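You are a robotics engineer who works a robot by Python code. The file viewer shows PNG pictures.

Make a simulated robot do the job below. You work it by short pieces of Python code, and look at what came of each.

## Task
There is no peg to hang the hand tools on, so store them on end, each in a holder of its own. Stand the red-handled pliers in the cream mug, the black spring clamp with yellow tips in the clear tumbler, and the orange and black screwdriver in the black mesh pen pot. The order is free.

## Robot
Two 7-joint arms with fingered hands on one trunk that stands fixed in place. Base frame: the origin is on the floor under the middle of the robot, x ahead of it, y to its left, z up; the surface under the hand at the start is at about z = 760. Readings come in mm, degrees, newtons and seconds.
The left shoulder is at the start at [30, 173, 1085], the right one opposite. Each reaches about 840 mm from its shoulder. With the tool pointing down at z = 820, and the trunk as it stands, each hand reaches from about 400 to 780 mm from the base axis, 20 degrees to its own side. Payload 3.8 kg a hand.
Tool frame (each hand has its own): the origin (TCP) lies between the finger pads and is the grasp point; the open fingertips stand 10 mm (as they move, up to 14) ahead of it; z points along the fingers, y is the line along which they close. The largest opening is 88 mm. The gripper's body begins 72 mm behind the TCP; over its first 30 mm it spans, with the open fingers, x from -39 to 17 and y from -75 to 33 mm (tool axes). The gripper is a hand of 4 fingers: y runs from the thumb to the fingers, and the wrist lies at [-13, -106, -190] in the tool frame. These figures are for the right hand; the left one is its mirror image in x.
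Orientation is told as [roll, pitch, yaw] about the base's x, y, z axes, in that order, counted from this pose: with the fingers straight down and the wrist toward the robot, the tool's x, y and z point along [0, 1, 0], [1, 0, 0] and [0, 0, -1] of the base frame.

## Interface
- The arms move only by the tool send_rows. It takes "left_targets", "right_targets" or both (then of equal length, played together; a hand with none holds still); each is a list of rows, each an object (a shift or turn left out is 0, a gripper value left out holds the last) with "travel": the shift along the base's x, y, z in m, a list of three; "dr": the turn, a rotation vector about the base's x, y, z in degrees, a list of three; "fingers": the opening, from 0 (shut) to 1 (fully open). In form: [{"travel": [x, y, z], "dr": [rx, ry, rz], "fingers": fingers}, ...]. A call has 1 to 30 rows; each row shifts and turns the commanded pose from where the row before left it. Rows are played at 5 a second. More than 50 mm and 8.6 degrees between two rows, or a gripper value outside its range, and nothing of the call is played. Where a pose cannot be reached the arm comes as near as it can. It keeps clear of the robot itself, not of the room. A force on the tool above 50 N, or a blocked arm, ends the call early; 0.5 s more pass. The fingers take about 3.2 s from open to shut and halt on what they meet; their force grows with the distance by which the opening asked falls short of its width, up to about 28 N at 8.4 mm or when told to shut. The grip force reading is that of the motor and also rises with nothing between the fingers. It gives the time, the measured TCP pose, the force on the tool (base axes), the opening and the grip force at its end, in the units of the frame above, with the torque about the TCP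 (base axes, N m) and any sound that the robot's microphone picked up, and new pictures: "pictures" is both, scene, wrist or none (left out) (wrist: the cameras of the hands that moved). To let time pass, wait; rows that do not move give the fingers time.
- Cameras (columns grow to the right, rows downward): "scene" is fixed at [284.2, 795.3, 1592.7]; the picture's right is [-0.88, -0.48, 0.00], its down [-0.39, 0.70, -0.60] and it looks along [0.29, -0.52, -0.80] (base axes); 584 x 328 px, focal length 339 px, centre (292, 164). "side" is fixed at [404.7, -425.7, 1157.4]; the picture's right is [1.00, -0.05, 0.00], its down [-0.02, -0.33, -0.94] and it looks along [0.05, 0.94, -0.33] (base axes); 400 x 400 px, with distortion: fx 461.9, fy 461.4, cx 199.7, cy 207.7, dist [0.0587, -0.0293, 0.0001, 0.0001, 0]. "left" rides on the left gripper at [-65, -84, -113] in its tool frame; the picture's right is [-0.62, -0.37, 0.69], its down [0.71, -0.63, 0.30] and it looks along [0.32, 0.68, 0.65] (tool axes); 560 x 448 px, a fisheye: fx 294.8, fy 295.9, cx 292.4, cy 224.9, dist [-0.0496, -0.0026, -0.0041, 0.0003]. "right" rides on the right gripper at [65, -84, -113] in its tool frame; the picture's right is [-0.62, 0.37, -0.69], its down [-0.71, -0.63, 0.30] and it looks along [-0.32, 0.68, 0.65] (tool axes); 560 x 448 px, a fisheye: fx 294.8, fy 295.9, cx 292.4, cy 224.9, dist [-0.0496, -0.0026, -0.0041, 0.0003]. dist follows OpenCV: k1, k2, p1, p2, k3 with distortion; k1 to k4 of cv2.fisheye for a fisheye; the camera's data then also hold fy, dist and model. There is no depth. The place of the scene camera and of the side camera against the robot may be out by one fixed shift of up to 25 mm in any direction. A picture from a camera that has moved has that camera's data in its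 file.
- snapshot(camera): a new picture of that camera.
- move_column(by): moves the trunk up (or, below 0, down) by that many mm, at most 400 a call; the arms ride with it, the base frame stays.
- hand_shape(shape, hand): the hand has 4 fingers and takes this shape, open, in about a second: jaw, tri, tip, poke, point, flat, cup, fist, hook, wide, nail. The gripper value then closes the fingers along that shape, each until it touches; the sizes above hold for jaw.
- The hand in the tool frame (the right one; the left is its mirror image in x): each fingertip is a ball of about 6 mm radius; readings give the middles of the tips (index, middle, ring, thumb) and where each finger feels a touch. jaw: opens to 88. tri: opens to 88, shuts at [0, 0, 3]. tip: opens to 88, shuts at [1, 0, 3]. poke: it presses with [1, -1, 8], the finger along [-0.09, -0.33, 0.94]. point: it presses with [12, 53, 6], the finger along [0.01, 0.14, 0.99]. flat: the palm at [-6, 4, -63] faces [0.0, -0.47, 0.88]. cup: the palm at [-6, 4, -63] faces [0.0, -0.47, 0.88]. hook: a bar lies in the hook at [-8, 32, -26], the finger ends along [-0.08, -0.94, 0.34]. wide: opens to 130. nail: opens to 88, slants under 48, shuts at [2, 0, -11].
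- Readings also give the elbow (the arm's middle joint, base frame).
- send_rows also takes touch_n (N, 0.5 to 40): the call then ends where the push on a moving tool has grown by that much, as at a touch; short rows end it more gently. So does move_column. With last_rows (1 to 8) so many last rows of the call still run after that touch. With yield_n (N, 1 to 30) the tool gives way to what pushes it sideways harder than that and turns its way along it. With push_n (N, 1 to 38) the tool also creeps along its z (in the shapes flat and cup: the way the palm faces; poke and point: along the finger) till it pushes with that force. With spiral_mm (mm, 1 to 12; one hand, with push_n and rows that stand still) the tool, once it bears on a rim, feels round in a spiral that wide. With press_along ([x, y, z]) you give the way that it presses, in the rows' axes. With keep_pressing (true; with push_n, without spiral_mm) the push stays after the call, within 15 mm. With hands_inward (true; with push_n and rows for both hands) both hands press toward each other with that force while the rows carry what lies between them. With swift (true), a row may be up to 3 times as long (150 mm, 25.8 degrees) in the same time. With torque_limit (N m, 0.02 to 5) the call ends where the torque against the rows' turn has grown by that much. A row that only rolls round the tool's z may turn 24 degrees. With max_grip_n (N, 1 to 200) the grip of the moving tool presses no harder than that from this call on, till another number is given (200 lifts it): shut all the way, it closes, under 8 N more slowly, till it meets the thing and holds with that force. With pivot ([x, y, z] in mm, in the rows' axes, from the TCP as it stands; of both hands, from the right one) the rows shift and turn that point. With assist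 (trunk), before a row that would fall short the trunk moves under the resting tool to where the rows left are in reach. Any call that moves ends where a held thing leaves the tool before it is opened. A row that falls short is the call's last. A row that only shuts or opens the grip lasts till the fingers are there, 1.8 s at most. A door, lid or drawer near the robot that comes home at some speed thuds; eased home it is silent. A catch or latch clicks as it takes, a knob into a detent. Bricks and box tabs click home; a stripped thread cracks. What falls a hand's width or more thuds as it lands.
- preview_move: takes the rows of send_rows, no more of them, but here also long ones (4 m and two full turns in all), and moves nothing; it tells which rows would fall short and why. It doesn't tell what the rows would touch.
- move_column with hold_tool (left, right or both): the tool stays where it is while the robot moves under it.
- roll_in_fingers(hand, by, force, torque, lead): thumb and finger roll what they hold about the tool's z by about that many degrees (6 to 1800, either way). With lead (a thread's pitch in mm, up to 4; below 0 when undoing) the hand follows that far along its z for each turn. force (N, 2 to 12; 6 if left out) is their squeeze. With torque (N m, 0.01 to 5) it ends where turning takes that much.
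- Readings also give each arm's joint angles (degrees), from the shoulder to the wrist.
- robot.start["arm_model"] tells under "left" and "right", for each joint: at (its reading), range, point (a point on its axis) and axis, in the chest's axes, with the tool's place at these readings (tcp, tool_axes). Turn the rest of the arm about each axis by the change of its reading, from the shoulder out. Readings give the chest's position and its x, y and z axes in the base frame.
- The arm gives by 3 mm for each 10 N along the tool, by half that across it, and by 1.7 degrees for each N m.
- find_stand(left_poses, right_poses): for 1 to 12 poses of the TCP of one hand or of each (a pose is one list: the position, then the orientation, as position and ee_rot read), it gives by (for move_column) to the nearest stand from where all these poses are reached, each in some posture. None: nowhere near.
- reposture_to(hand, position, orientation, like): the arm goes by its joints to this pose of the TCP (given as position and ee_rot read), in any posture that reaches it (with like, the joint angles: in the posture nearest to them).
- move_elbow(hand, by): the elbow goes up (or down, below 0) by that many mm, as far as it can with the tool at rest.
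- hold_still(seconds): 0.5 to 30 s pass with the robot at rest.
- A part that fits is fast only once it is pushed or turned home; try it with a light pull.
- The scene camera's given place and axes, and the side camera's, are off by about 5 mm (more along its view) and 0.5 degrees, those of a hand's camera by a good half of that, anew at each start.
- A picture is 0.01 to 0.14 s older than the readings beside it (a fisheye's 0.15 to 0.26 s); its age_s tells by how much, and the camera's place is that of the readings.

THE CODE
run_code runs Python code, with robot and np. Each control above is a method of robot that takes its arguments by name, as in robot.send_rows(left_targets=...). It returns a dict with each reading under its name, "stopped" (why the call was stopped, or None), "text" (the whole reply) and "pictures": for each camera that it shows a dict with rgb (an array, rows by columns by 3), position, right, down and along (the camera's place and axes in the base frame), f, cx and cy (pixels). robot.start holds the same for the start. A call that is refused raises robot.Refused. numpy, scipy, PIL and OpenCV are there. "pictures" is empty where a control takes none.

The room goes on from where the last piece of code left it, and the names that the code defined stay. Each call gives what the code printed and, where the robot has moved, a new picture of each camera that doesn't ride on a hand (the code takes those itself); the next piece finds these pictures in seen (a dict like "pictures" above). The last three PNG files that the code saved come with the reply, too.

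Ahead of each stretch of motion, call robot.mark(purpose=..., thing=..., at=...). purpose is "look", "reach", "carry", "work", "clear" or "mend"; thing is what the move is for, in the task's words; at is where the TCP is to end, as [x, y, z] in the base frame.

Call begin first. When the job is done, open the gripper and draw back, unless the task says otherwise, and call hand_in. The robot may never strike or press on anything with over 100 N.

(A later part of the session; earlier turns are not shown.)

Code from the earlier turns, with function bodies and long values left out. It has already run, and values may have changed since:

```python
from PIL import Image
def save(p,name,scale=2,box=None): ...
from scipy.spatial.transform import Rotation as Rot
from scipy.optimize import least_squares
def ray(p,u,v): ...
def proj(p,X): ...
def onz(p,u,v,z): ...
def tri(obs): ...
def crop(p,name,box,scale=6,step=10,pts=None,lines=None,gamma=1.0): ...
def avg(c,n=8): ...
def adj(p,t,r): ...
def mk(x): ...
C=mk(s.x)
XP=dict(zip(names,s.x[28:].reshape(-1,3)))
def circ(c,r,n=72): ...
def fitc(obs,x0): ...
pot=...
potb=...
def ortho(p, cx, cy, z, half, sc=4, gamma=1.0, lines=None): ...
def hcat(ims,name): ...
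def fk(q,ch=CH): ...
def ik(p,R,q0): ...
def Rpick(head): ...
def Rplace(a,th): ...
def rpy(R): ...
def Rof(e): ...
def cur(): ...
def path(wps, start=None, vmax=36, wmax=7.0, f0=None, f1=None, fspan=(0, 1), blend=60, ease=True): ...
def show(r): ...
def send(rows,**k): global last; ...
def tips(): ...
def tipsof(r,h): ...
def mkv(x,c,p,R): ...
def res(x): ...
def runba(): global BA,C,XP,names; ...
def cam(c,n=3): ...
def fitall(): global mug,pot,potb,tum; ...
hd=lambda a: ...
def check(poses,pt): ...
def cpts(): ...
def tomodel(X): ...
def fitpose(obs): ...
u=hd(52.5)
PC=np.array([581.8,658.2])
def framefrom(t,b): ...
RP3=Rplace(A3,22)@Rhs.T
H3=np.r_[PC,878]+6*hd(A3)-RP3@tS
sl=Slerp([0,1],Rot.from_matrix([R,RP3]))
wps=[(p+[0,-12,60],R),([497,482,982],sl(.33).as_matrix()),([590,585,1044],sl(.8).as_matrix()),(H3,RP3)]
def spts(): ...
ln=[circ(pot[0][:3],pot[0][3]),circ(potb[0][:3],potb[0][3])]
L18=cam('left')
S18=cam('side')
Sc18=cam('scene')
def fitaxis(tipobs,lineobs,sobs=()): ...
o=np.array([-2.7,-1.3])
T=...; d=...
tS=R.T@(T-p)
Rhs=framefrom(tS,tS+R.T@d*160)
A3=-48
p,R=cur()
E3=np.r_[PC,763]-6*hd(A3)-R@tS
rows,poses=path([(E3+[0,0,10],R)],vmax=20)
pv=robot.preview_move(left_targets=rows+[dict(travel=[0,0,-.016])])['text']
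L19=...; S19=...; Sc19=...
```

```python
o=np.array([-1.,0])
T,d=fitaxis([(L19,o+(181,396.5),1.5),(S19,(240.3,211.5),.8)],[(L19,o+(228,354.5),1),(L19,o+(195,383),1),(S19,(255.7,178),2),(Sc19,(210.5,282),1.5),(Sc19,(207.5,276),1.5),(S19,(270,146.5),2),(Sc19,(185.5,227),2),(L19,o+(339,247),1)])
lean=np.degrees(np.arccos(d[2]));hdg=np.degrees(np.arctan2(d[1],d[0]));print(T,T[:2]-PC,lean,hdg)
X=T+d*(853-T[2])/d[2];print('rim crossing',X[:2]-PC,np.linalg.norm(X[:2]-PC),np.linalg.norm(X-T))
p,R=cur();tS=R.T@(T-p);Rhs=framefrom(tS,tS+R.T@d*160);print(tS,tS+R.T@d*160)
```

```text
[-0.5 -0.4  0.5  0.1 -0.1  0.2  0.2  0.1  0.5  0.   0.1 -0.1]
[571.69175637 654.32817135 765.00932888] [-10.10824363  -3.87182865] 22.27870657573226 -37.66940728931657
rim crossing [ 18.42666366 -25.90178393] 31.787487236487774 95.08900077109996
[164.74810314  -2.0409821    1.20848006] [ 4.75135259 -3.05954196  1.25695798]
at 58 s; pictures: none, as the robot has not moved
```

```python
sh=np.array([1.6,9.0,-.3])/1000
axr=hd(hdg+90)
robot.mark(purpose='carry',thing='orange and black screwdriver',at=(T+sh*1000-Rot.from_rotvec(np.radians(4.8)*axr).apply(R@tS)).tolist())
r=send([dict(travel=(sh/4).tolist(),dr=(axr*1.2).tolist())]*4,pivot=(R@tS).tolist())
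L20=cam('left');S20=cam('side');Sc20=cam('scene');print(np.round(spts(),1))
crop(L20,'l.png',(110,180,400,448),4,20,pts=spts(),lines=ln,gamma=.7)
crop(S20,'s.png',(210,130,300,225),10,pts=spts(),gamma=.7)
crop(Sc20,'sc.png',(140,205,260,315),8,pts=spts(),lines=ln)
```

```text
time: 58.8
left_position: [632.9, 618.3, 912.5]
left_ee_rot: [-63.0, -3.5, 60.6]
left_wrist_force: [-0.3, -0.7, 3.6]
left_torque: [0.0, 0.08, -0.01]
left_opening: 22.4
left_finger_force: 28.3
left_shape: jaw
left_fingertips: [[-4.2, 18.0, 4.0], [9.0, 18.4, 3.7], [22.9, 14.6, 0.3], [-3.2, -21.1, 2.0]]
left_touch: [[-4.7, 14.6, 4.7], [8.5, 13.3, 2.4], [22.0, 12.0, 0.1], [-1.3, -18.4, 2.1]]
left_joint angles: [59.1, 65.4, 29.6, 46.3, 67.2, 19.2, -50.5]
left_elbow: [199.9, 449.4, 1097.9]
left joints allow a turn about the tool's z of: [20.0, -10.0]
chest position: [-1.2, 0.1, 1084.6]
[[572.1 660.5 765.3]
 [610.4 631.7 858.3]
 [646.4 604.5 945.7]]
at 59 s; pictures: scene, side, l.png, s.png, sc.png
```

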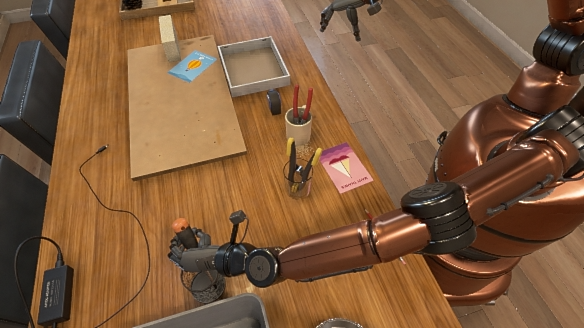

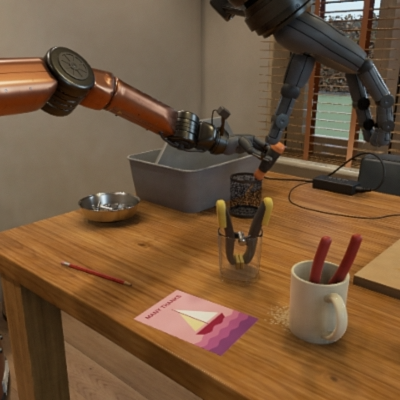

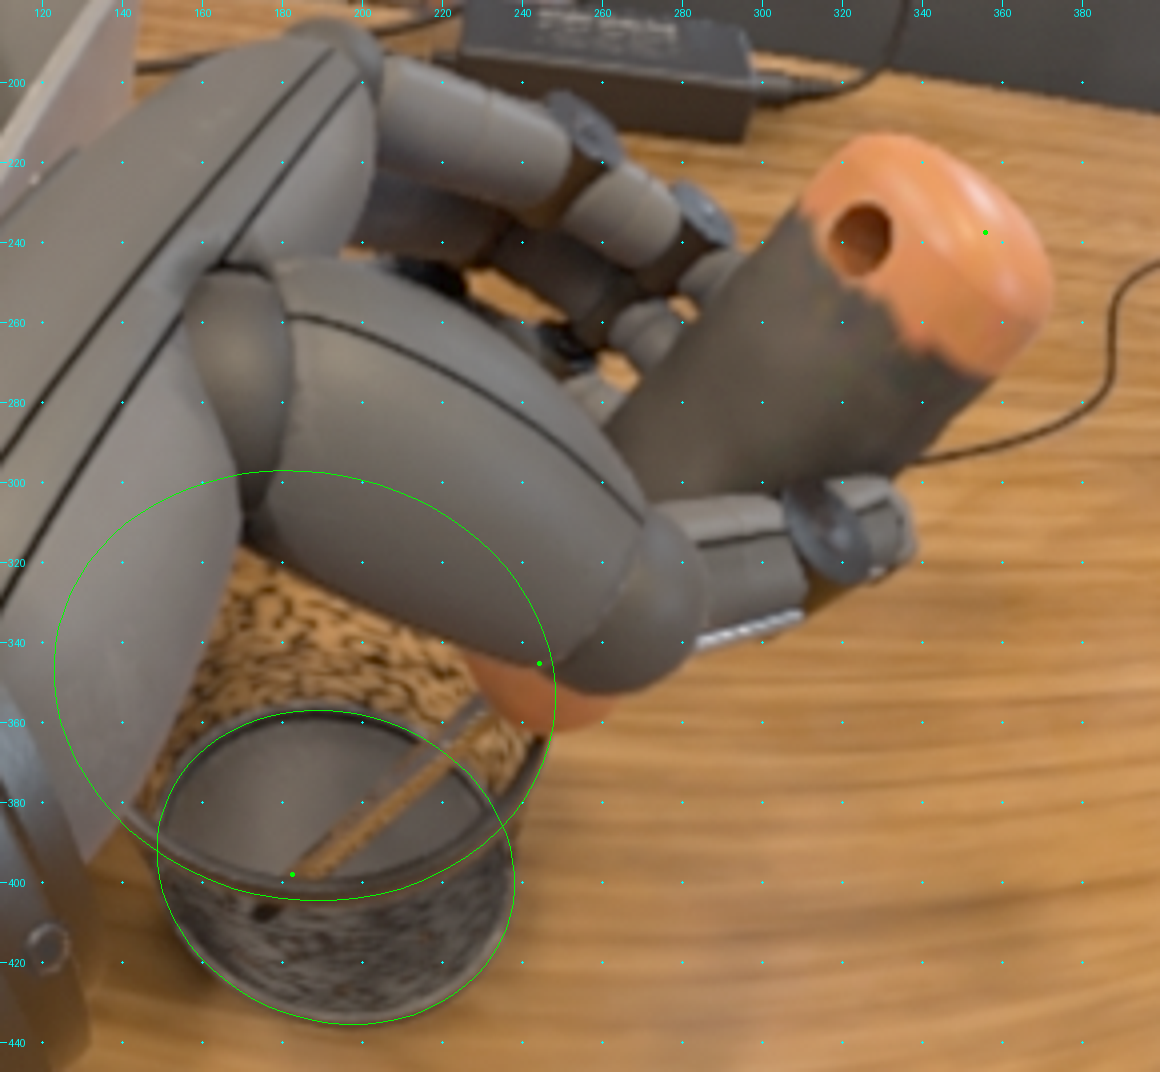

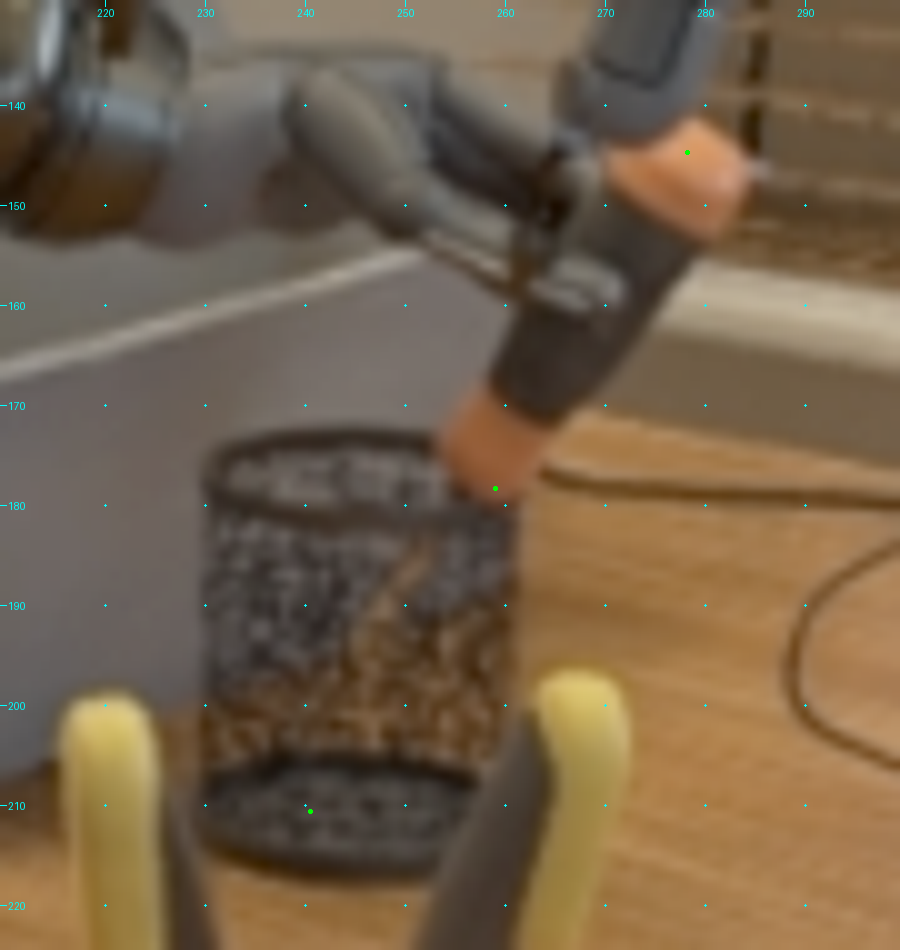

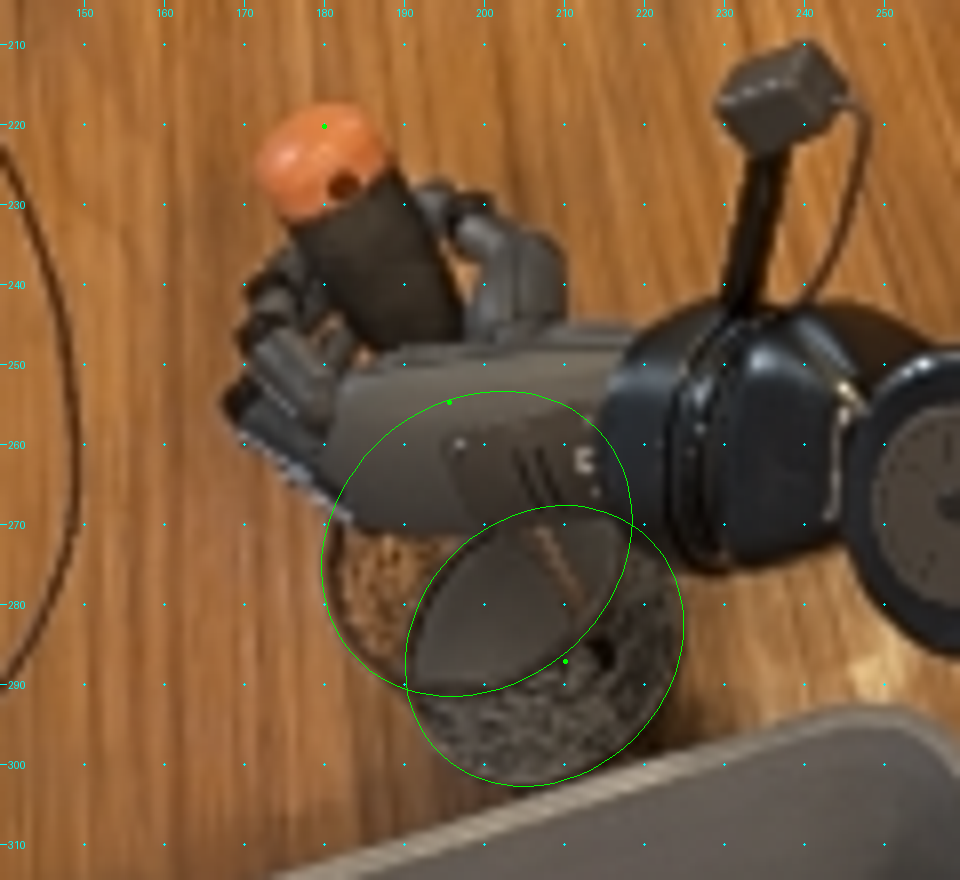

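```python
o=np.array([0.,0])
T,d=fitaxis([(L20,o+(174,408.8),1.5),(Sc20,(215.8,288),.8)],[(L20,o+(228,360.5),1),(L20,o+(190,394),1),(S20,(257,177.5),2),(Sc20,(211.5,279),1.5),(Sc20,(207.3,271.5),1.5),(S20,(277.3,147),2),(Sc20,(180,224.5),2),(L20,o+(341,243),1)])
lean=np.degrees(np.arccos(d[2]));hdg=np.degrees(np.arctan2(d[1],d[0]));print(T,T[:2]-PC,lean,hdg)
X=T+d*(853-T[2])/d[2];print('rim crossing',X[:2]-PC,np.linalg.norm(X[:2]-PC),np.linalg.norm(X-T))
rim=circ(np.r_[PC,853.5],39.8,360);s_=(rim-T)@d;dist=np.linalg.norm(rim-T-s_[:,None]*d,axis=1);i=dist.argmin();print('nearest rim point',i,dist[i],s_[i])
p,R=cur();tS=R.T@(T-p);Rhs=framefrom(tS,tS+R.T@d*160);print(tS,tS+R.T@d*160)
for s_ in (95,100,105,110,125,200,205): print(s_,proj(S20,T+s_*d).round(1))
```

```text
[-0.1  0.1  0.4 -0.4 -0.4  0.4 -0.3 -0.4 -0.5 -0.1 -0.1  0.3]
[557.40440314 655.52257453 770.07132286] [-24.39559686  -2.67742547] 30.36603087527664 -27.321909760990337
rim crossing [ 18.77192273 -24.97875251] 31.246170321660504 96.1142519483055
nearest rim point 309 7.321562060320697 100.74490352620914
[164.57207001 -13.31867351 -10.47282109] [ 5.26121369 -1.96341825 -0.92770519]
95 [254.6 180.7]
100 [255.7 179.1]
105 [256.7 177.5]
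110 [257.8 175.9]
125 [261.1 171. ]
200 [278.1 145.7]
205 [279.3 143.9]
at 59 s; pictures: none, as the robot has not moved
```

```python
p,R=cur()
robot.mark(purpose='mend',thing='orange and black screwdriver',at=(p+[-7,10,-4]).tolist())
r=send([dict(travel=[-.001,.0015,.0022]),dict(travel=[-.003,.0045,.0003]),dict(travel=[-.003,.004,-.001]),{},{}])
L21=cam('left');S21=cam('side');Sc21=cam('scene');print(np.round(spts(),1))
crop(L21,'l.png',(110,180,400,448),4,20,pts=spts(),lines=ln,gamma=.7)
crop(S21,'s.png',(210,130,300,225),10,pts=spts(),gamma=.7)
crop(Sc21,'sc.png',(140,205,260,315),8,pts=spts(),lines=ln)
```

```text
time: 59.8
left_position: [625.4, 629.6, 913.5]
left_ee_rot: [-63.1, -3.7, 60.7]
left_wrist_force: [1.1, -1.0, 2.3]
left_mean force: [0.5, -1.03, 2.67]
left_torque: [-0.04, 0.0, 0.03]
left_opening: 22.4
left_finger_force: 27.4
left_shape: jaw
left_fingertips: [[-4.2, 18.0, 4.0], [9.0, 18.4, 3.7], [23.1, 16.2, -0.4], [-1.3, -20.7, 2.3]]
left_touch: [[-4.5, 14.9, 3.7], [8.5, 14.3, 3.5], [21.8, 12.3, 0.2], [-0.5, -17.6, 2.1]]
left_joint angles: [59.0, 65.5, 27.6, 44.4, 66.0, 21.2, -47.5]
left_elbow: [200.3, 448.9, 1095.7]
left joints allow a turn about the tool's z of: [20.0, -40.0]
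chest position: [-1.0, 0.0, 1084.6]
[[550.3 667.  770.9]
 [597.  642.6 861.3]
 [641.  619.7 946.3]]
at 60 s; pictures: scene, side, l.png, s.png, sc.png
```

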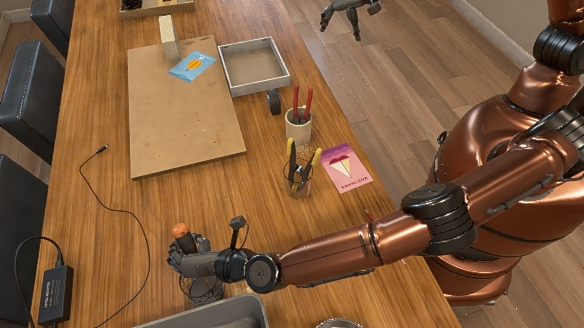

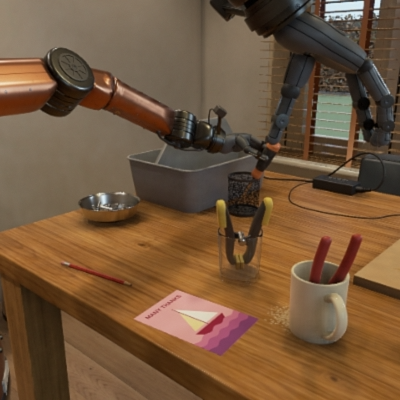

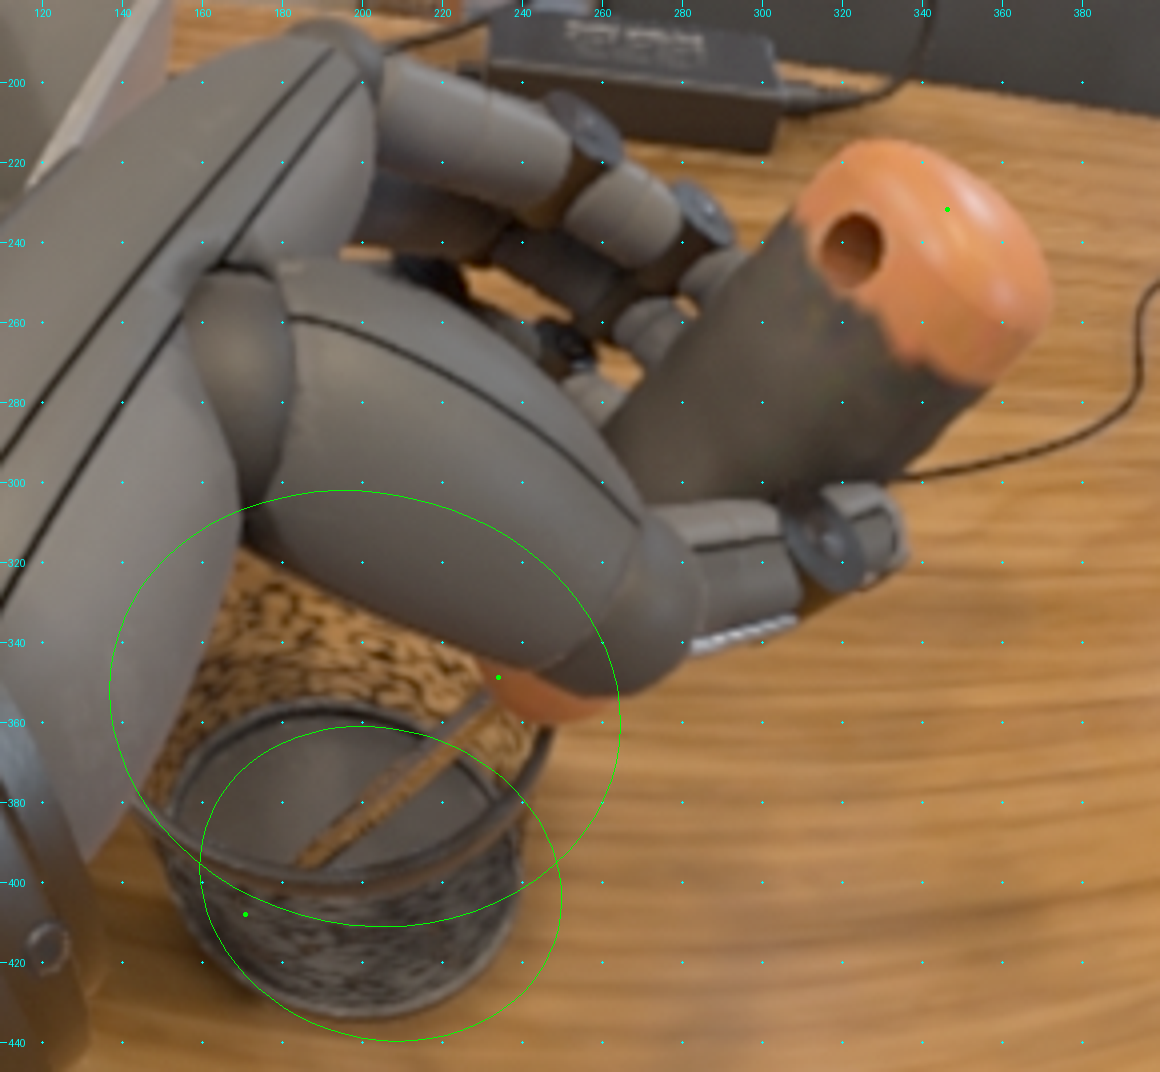

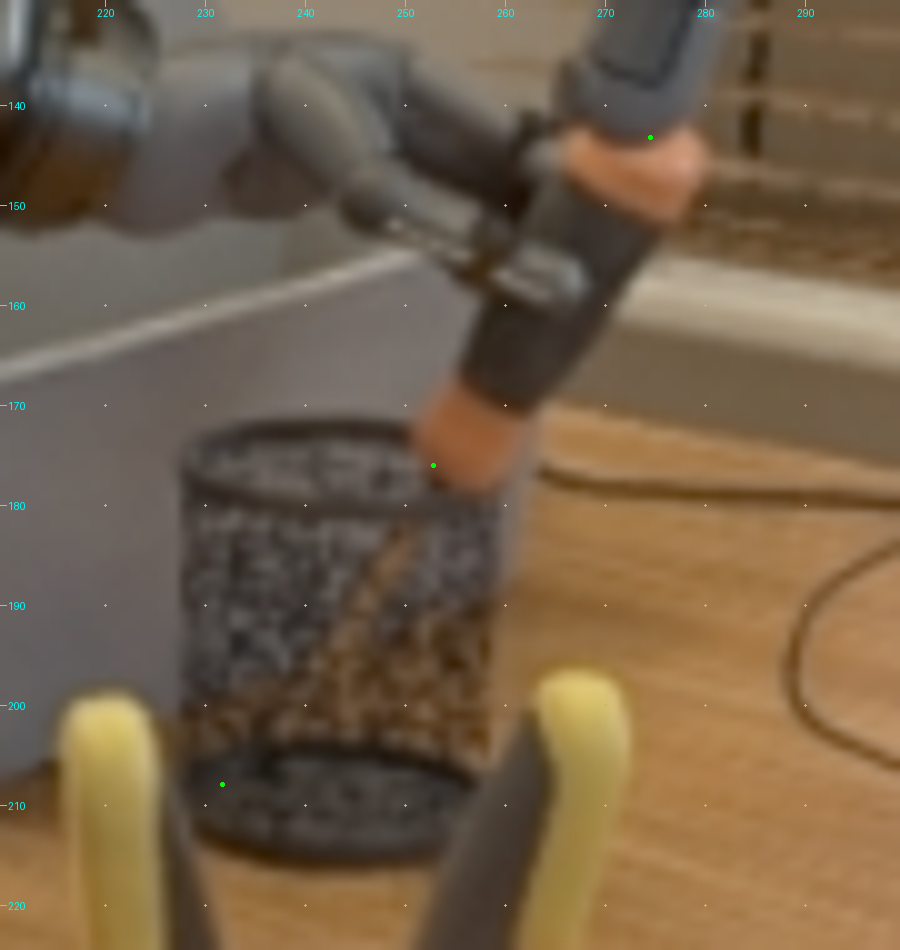

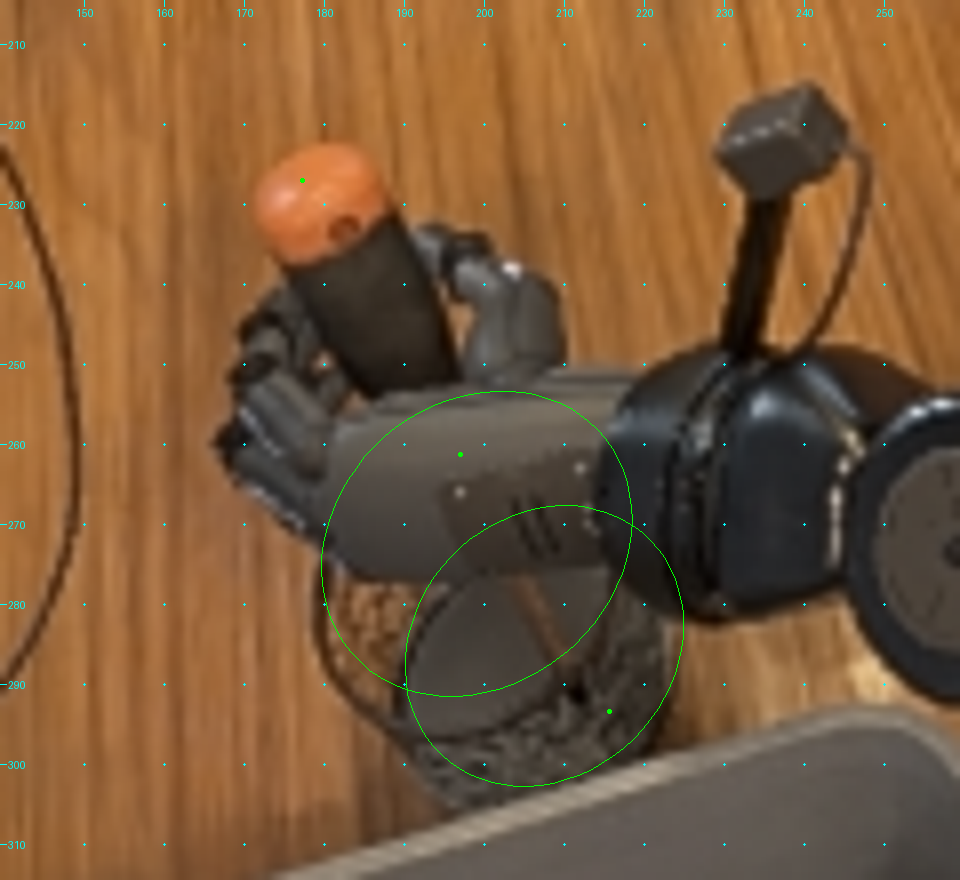

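```python
Q=np.array([onz(L21,u_,v_,854) for u_,v_ in [(142,383),(165,398.5),(190,403),(220,396),(240,378),(248.5,361)]]+[onz(Sc21,u_,v_,854) for u_,v_ in [(178.3,280),(182,290),(195,296.3)]])
s=least_squares(lambda x:np.linalg.norm(Q[:,:2]-x[:2],axis=1)-41.8,PC);print(s.x,s.fun.round(1));PC0=PC.copy();PC=s.x
p,R=cur()
robot.mark(purpose='mend',thing='orange and black screwdriver',at=(p+[-5,13,9]).tolist())
r=send([dict(travel=[0,0,.004]),dict(travel=[0,0,.005]),{},{},{}])
if r['left_mean force'][2]<-0.2:
    r=send([dict(travel=[-.0025,.0065,0])]*2)
L22=cam('left');S22=cam('side');Sc22=cam('scene');print(np.round(spts(),1))
ln=[circ(np.r_[PC,854],41.8),circ(np.r_[PC,762.6],41.3)]
crop(L22,'l.png',(110,180,400,448),4,20,pts=spts(),lines=ln,gamma=.7)
crop(S22,'s.png',(210,130,300,225),10,pts=spts(),gamma=.7)
crop(Sc22,'sc.png',(140,205,260,315),8,pts=spts(),lines=ln)
```

```text
[577.85245467 667.56358953] [-0.5 -0.  -0.2 -0.5 -1.  -0.3 -0.3 -1.3 -0.5]
time: 60.9
left_position: [627.3, 629.7, 921.7]
left_ee_rot: [-63.1, -3.7, 60.7]
left_wrist_force: [0.3, 0.5, -1.6]
left_mean force: [0.06, -0.17, -0.85]
left_torque: [0.03, -0.01, 0.0]
left_opening: 22.5
left_finger_force: 28.2
left_shape: jaw
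left_fingertips: [[-4.2, 18.0, 4.0], [9.4, 18.4, 3.2], [23.4, 19.3, 1.7], [3.2, -20.8, 1.8]]
left_touch: [[-4.4, 16.2, 4.5], [8.7, 15.6, 4.2], [23.4, 15.5, 1.3], [2.5, -17.0, 2.2]]
left_joint angles: [59.0, 64.4, 27.3, 45.1, 65.8, 21.1, -46.8]
left_elbow: [201.6, 446.6, 1105.1]
left joints allow a turn about the tool's z of: [20.0, -50.0]
chest position: [-0.8, 0.5, 1084.6]
time: 61.8
left_position: [621.3, 643.2, 921.6]
left_ee_rot: [-62.9, -3.5, 60.6]
left_wrist_force: [-0.1, -0.2, -1.2]
left_torque: [0.01, 0.01, -0.01]
left_opening: 22.4
left_finger_force: 28.1
left_shape: jaw
left_fingertips: [[-5.0, 18.2, 2.9], [10.2, 20.3, 2.5], [22.9, 18.2, 0.2], [1.7, -21.2, 1.5]]
left_touch: [[-4.3, 15.0, 3.7], [9.8, 15.2, 3.3], [23.1, 14.9, 1.5], [2.0, -16.9, 1.8]]
left_joint angles: [58.3, 65.3, 24.1, 41.1, 63.6, 24.1, -42.0]
left_elbow: [203.6, 446.9, 1095.5]
left joints allow a turn about the tool's z of: [20.0, -40.0]
chest position: [-0.8, 0.5, 1084.6]
[[545.6 680.5 779.3]
 [592.7 656.2 869.5]
 [637.  633.3 954.3]]
at 62 s; pictures: scene, side, l.png, s.png, sc.png
```

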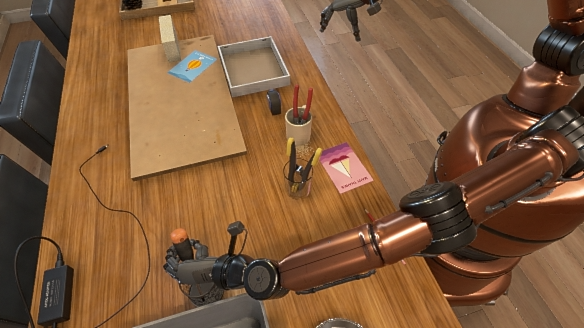

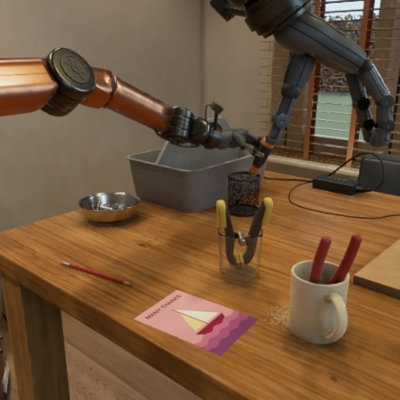

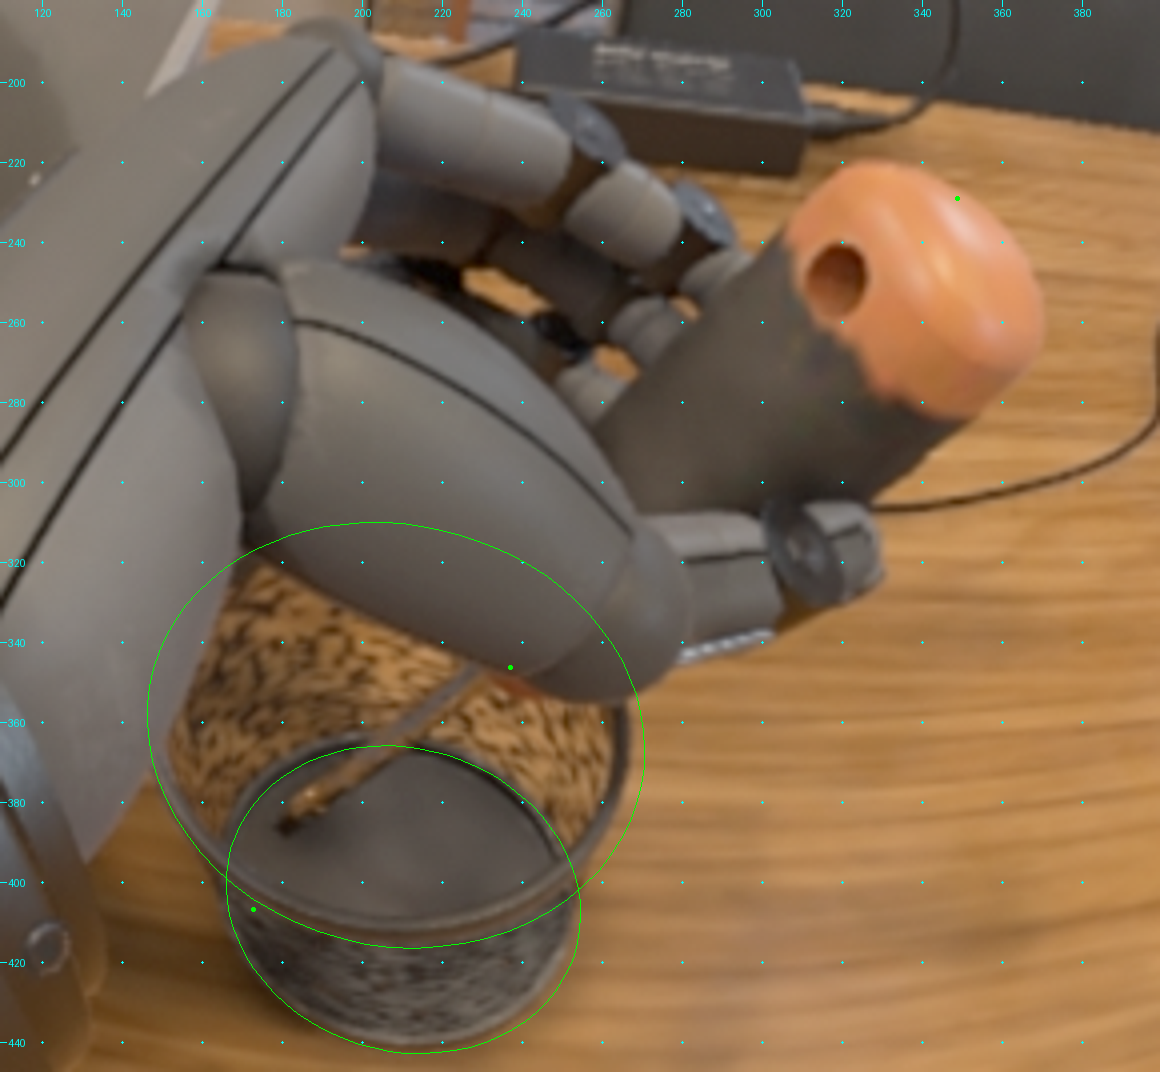

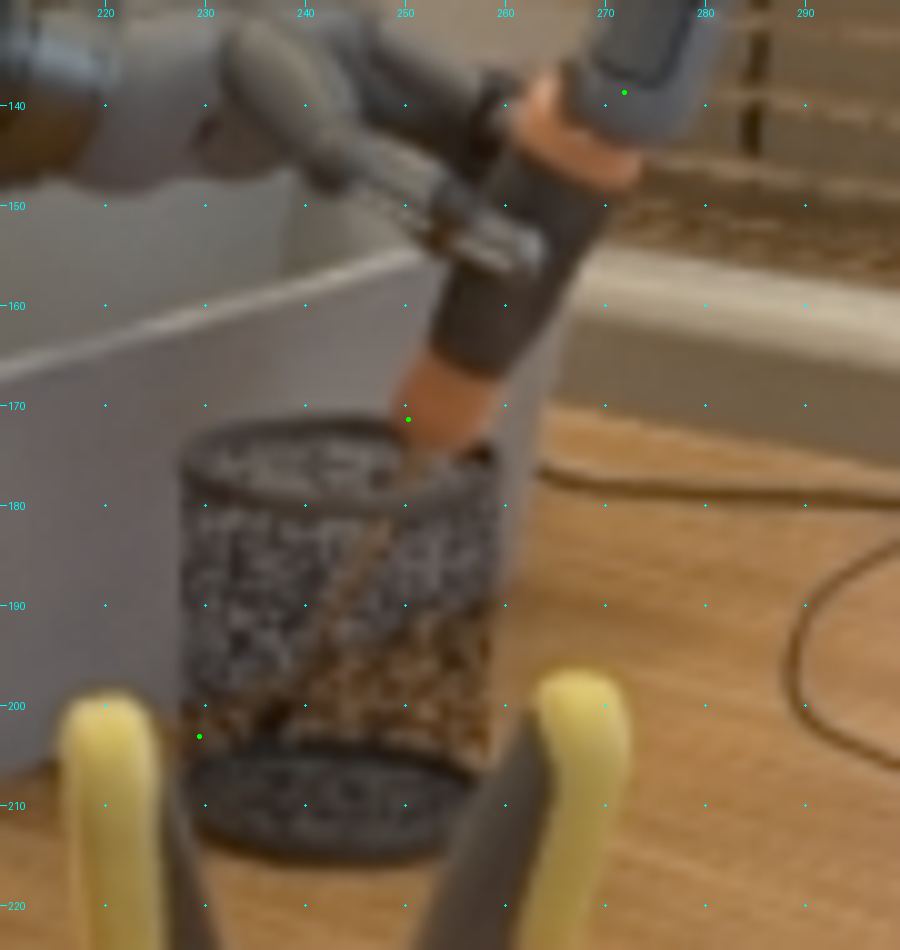

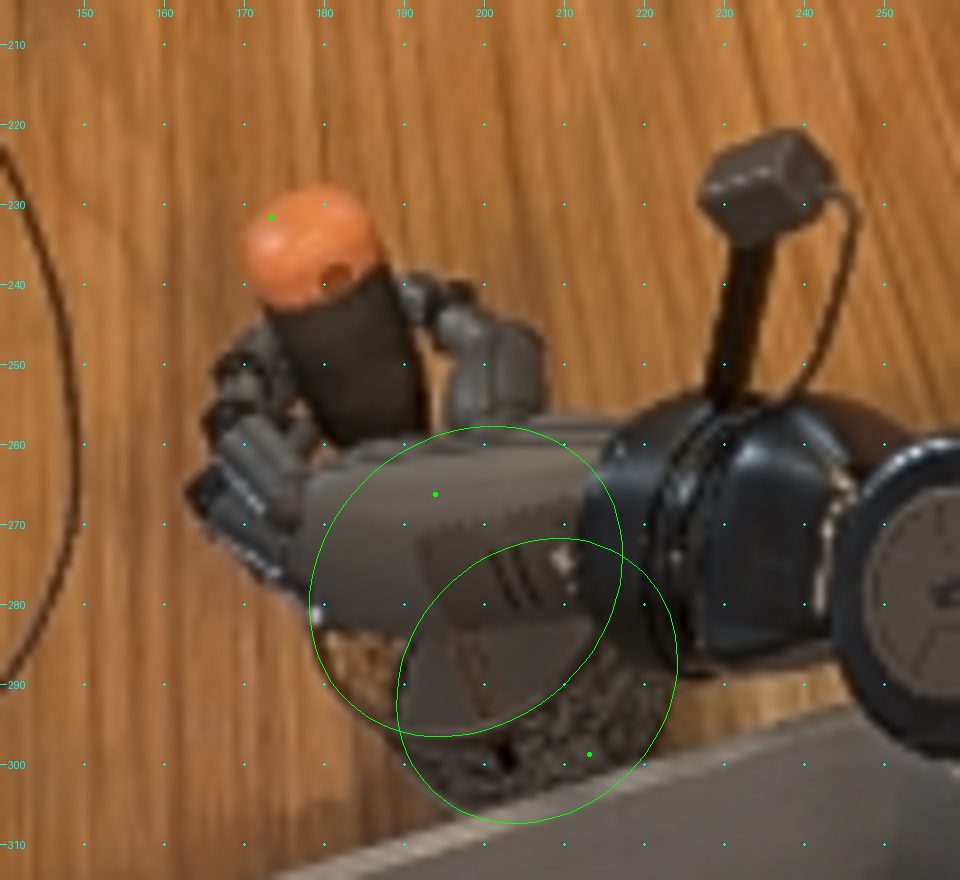

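```python
o=np.array([2.2,2.5])
T,d=fitaxis([(L22,o+(179.7,387.3),1.5),(Sc22,(203.7,300.7),.8),(S22,(235.3,203),1)],[(L22,o+(226,348.5),1),(S22,(253,173.5),2),(Sc22,(197.5,285),1.5),(S22,(267.5,142.5),2),(Sc22,(178.3,235.3),2),(L22,o+(337,252),1)])
lean=np.degrees(np.arccos(d[2]));hdg=np.degrees(np.arctan2(d[1],d[0]));print(T,T[:2]-PC,np.linalg.norm(T[:2]-PC),lean,hdg)
p,R=cur();tS=R.T@(T-p);Rhs=framefrom(tS,tS+R.T@d*160);print(tS,tS+R.T@d*160)
def gap(T,d):
    rim=circ(np.r_[PC,854],39,360);s_=(rim-T)@d;dist=np.linalg.norm(rim-T-s_[:,None]*d,axis=1);i=dist.argmin();return i,dist[i].round(1),s_[i].round(1)
print(gap(T,d))
dv=lambda h,l:np.sin(np.radians(l))*hd(h)+[0,0,np.cos(np.radians(l))]
for r_ in (34,37):
  for l in (26,28,30,32,33,34): print(r_,l,gap(np.r_[PC,764.5]-r_*hd(hdg),dv(hdg,l)))
```

```text
[-0.8 -0.8  0.1 -0.6  1.   1.1  0.  -0.8  0.7  1.1  0.8 -0.6]
[565.07851244 692.44690154 772.46242995] [-12.77394223  24.88331202] 27.97057055094554 27.121477304342978 -44.23255803406805
[166.6743611    6.1720633    3.11299847] [ 7.00326384 -3.7718163   0.61100804]
(np.int64(340), np.float64(19.4), np.float64(100.9))
34 26 (np.int64(316), np.float64(26.4), np.float64(112.4))
34 28 (np.int64(316), np.float64(22.4), np.float64(113.3))
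34 30 (np.int64(316), np.float64(18.5), np.float64(114.0))
34 32 (np.int64(316), np.float64(14.5), np.float64(114.6))
34 33 (np.int64(316), np.float64(12.5), np.float64(114.8))
34 34 (np.int64(316), np.float64(10.5), np.float64(115.0))
37 26 (np.int64(316), np.float64(29.1), np.float64(113.8))
37 28 (np.int64(316), np.float64(25.1), np.float64(114.7))
37 30 (np.int64(316), np.float64(21.1), np.float64(115.5))
37 32 (np.int64(316), np.float64(17.0), np.float64(116.2))
37 33 (np.int64(316), np.float64(15.0), np.float64(116.5))
37 34 (np.int64(316), np.float64(13.0), np.float64(116.7))
at 62 s; pictures: none, as the robot has not moved
```

```python
A3=-45;axr=hd(A3+90)
Tt=np.r_[PC,769]-34.5*hd(A3)+[0,-1,0]
sh=(Tt-T)/1000
robot.mark(purpose='carry',thing='orange and black screwdriver',at=(Tt+[0,0,-5]-Rot.from_rotvec(np.radians(4.4)*axr).apply(R@tS)).tolist())
rows=[dict(travel=(sh/4).tolist(),dr=(axr*1.1).tolist())]*4+[dict(travel=[0,0,-.0015])]*8+[{},{},{}]
r=send(rows,pivot=(R@tS).tolist(),touch_n=2.0,last_rows=3)
L23=cam('left');S23=cam('side');Sc23=cam('scene');print(np.round(spts(),1))
crop(L23,'l.png',(110,180,400,448),4,20,pts=spts(),lines=ln,gamma=.7)
crop(S23,'s.png',(210,130,300,225),10,pts=spts(),gamma=.7)
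crop(Sc23,'sc.png',(140,205,260,315),8,pts=spts(),lines=ln)
```

```text
time: 65.1
left_position: [617.5, 634.1, 906.9]
left_ee_rot: [-58.9, -4.7, 60.5]
left_wrist_force: [-0.2, -0.1, 0.5]
left_mean force: [-0.18, 0.27, -0.26]
left_torque: [0.02, -0.01, -0.02]
left_opening: 22.4
left_finger_force: 28.0
left_shape: jaw
left_fingertips: [[-5.0, 18.2, 2.9], [9.1, 17.8, 2.1], [22.5, 16.6, 0.2], [0.4, -20.7, 2.2]]
left_touch: [[-4.6, 15.4, 4.3], [8.8, 14.6, 3.3], [23.2, 13.7, 0.3], [-0.1, -16.7, 2.0]]
left_joint angles: [59.9, 64.2, 27.6, 46.9, 65.0, 18.9, -50.3]
left_elbow: [197.2, 450.4, 1105.7]
left joints allow a turn about the tool's z of: [20.0, -20.0]
a touch in row 11; it went on from row 13
chest position: [-0.9, 0.5, 1084.6]
[[553.7 690.8 763.6]
 [592.6 652.9 853. ]
 [629.2 617.2 937. ]]
at 65 s; pictures: scene, side, l.png, s.png, sc.png
```

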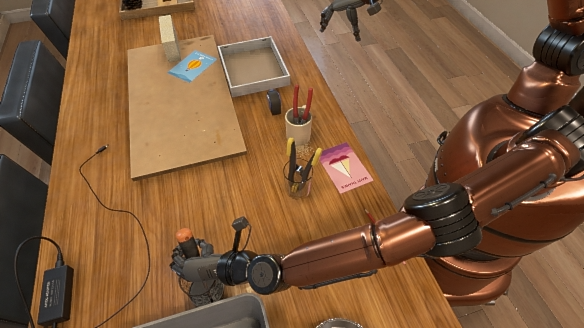

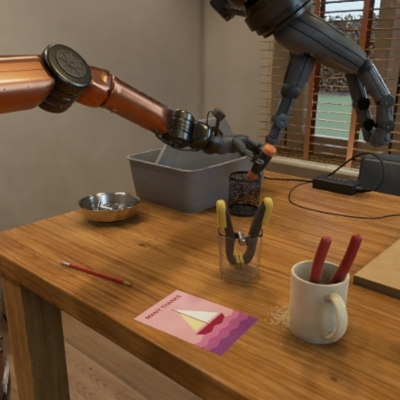

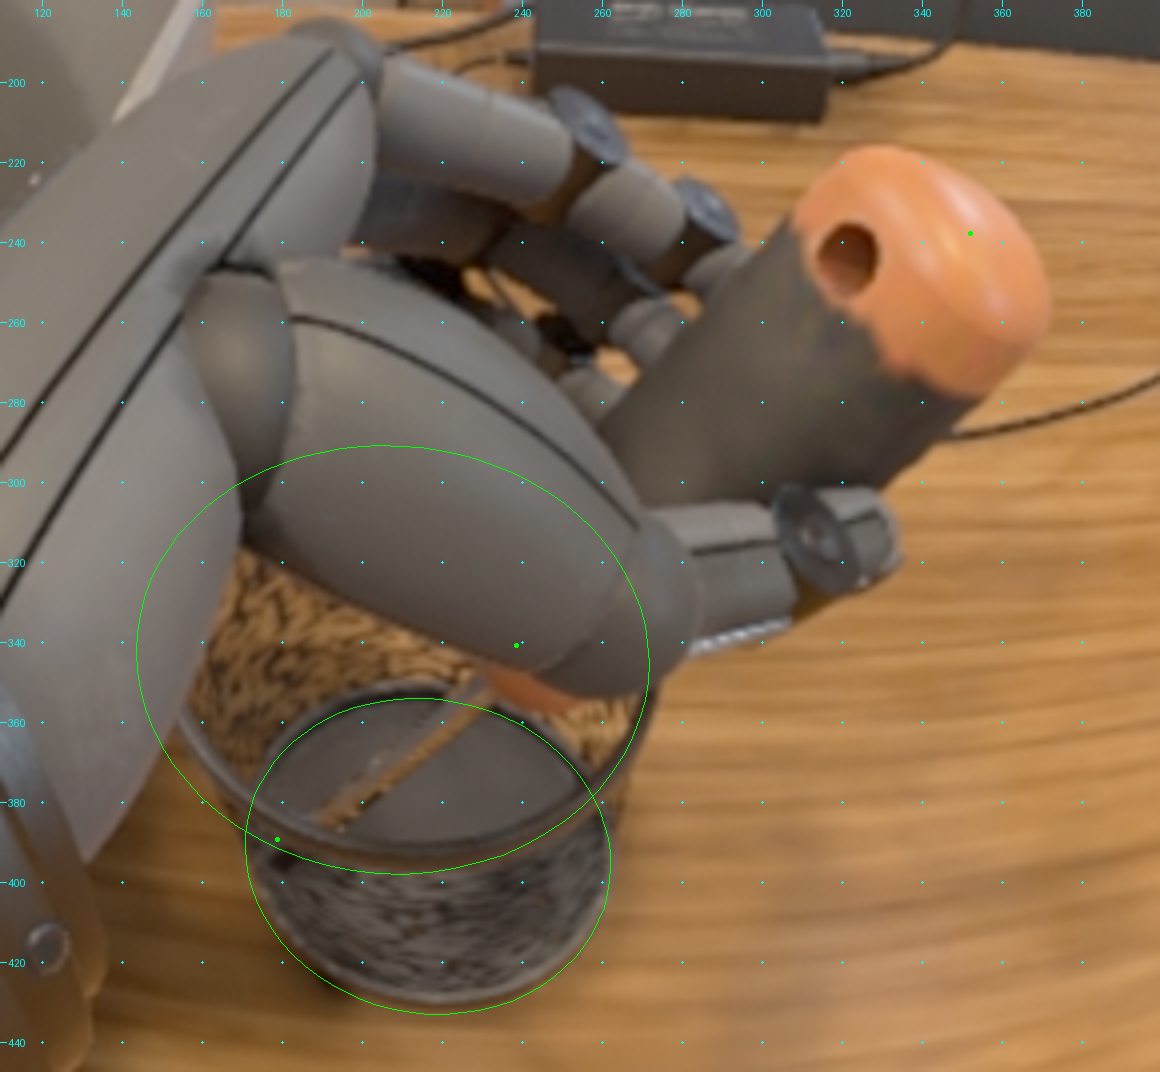

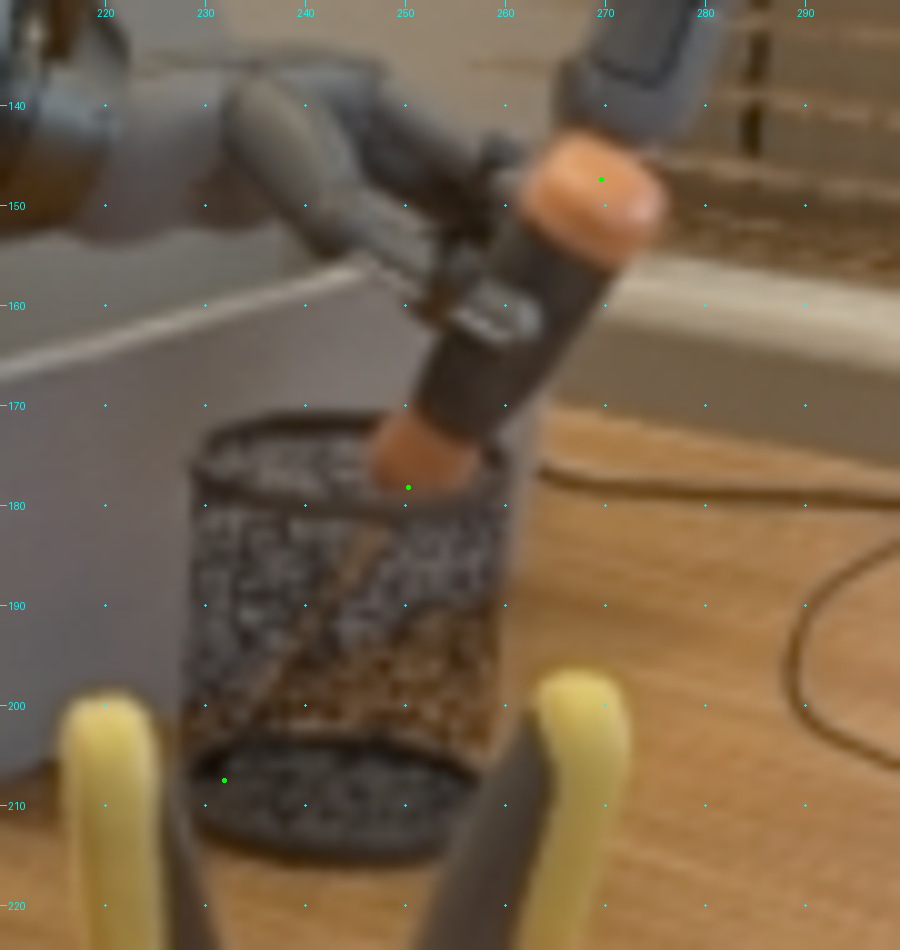

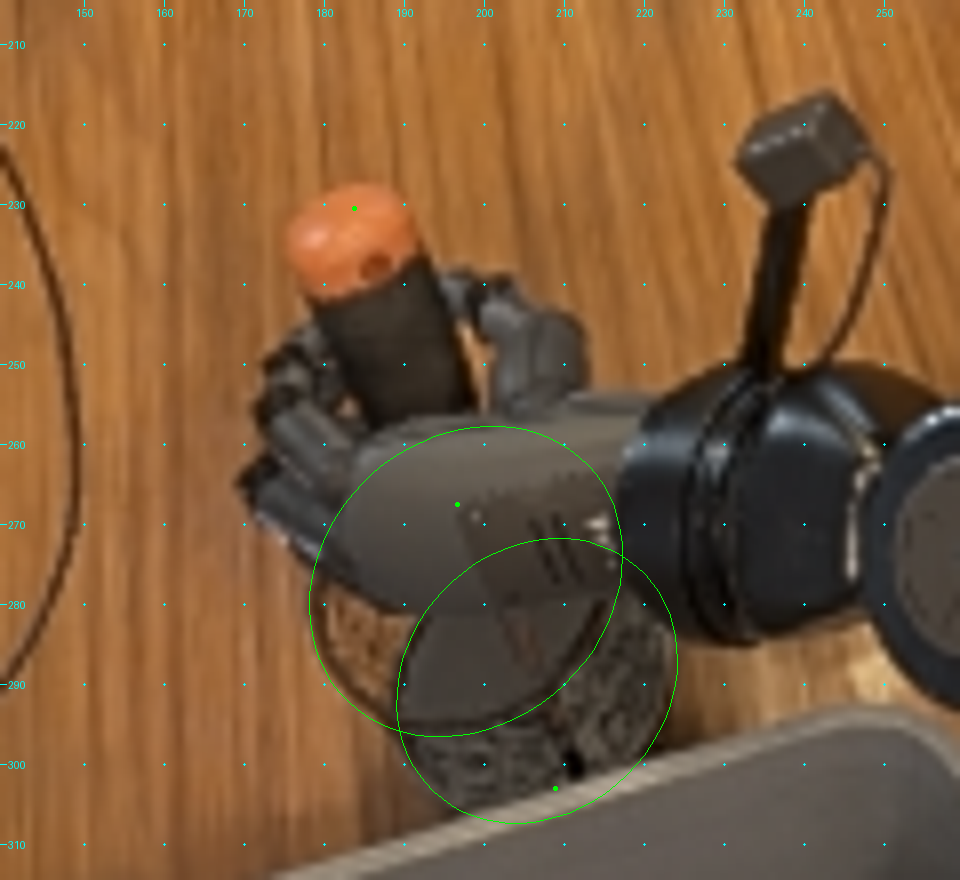

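```python
o=np.array([0,2.0])
T,d=fitaxis([(L23,o+(178,396),2),(Sc23,(211.7,301.7),.8),(S23,(230.5,207),1.5)],[(L23,o+(228,354),1),(L23,o+(195,381.5),1),(S23,(250.7,177),2),(Sc23,(203.5,282.5),1.5),(S23,(269,149),2),(Sc23,(183.5,234.3),2),(L23,o+(340,247),1)])
lean=np.degrees(np.arccos(d[2]));hdg=np.degrees(np.arctan2(d[1],d[0]));print(T,T[:2]-PC,np.linalg.norm(T[:2]-PC),lean,hdg,gap(T,d))
p,R=cur();print(R.T@(T-p),tips().round(1))
from scipy import ndimage as ndi
def shift(A,B,box):
    a=np.asarray(A['rgb'],float).mean(2);b=np.asarray(B['rgb'],float).mean(2)
    yy,xx=np.mgrid[box[1]:box[3],box[0]:box[2]]
    f=lambda x:(ndi.map_coordinates(b,[yy+x[1],xx+x[0]],order=3)*x[2]-a[yy,xx]).ravel()
    return least_squares(f,[0.3,0.1,1]).x.round(2)
for n_,b_ in dict(topleft=(225,170,238,182),left=(224,180,232,190),right=(255,182,263,192),botright=(250,203,263,217),bot=(234,210,252,219),botfar=(238,200,250,208)).items(): print(n_,shift(S22,S23,b_))
crop(S22,'a.png',(220,160,270,222),12,gamma=.6);crop(S23,'b.png',(220,160,270,222),12,gamma=.6)
hcat([Image.open('a.png'),Image.open('b.png')],'c.png')
```

```text
[ 0.5 -0.8  0.6 -0.  -0.1  0.8 -0.7 -0.2  0.3  0.9  0.5  0.7 -0.2]
[548.87796103 685.07159347 764.02423372] [-28.97449364  17.50800394] 33.85338215898887 31.656366101792823 -38.948781882296764 (np.int64(311), np.float64(14.2), np.float64(114.3))
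[166.48524156  -1.17026982   1.36637277] [[630.7 647.2 911.2]
 [624.1 651.6 899.5]
 [616.5 655.5 889. ]
 [608.9 615.4 903.7]]
topleft [ 0.8  -0.39  0.98]
left [ 0.88 -0.32  0.95]
right [ 0.7  -0.04  0.99]
botright [ 0.16 -0.12  1.02]
bot [0.47 0.08 1.02]
botfar [ 0.3  -0.25  0.93]
at 65 s; pictures: a.png, b.png, c.png
```

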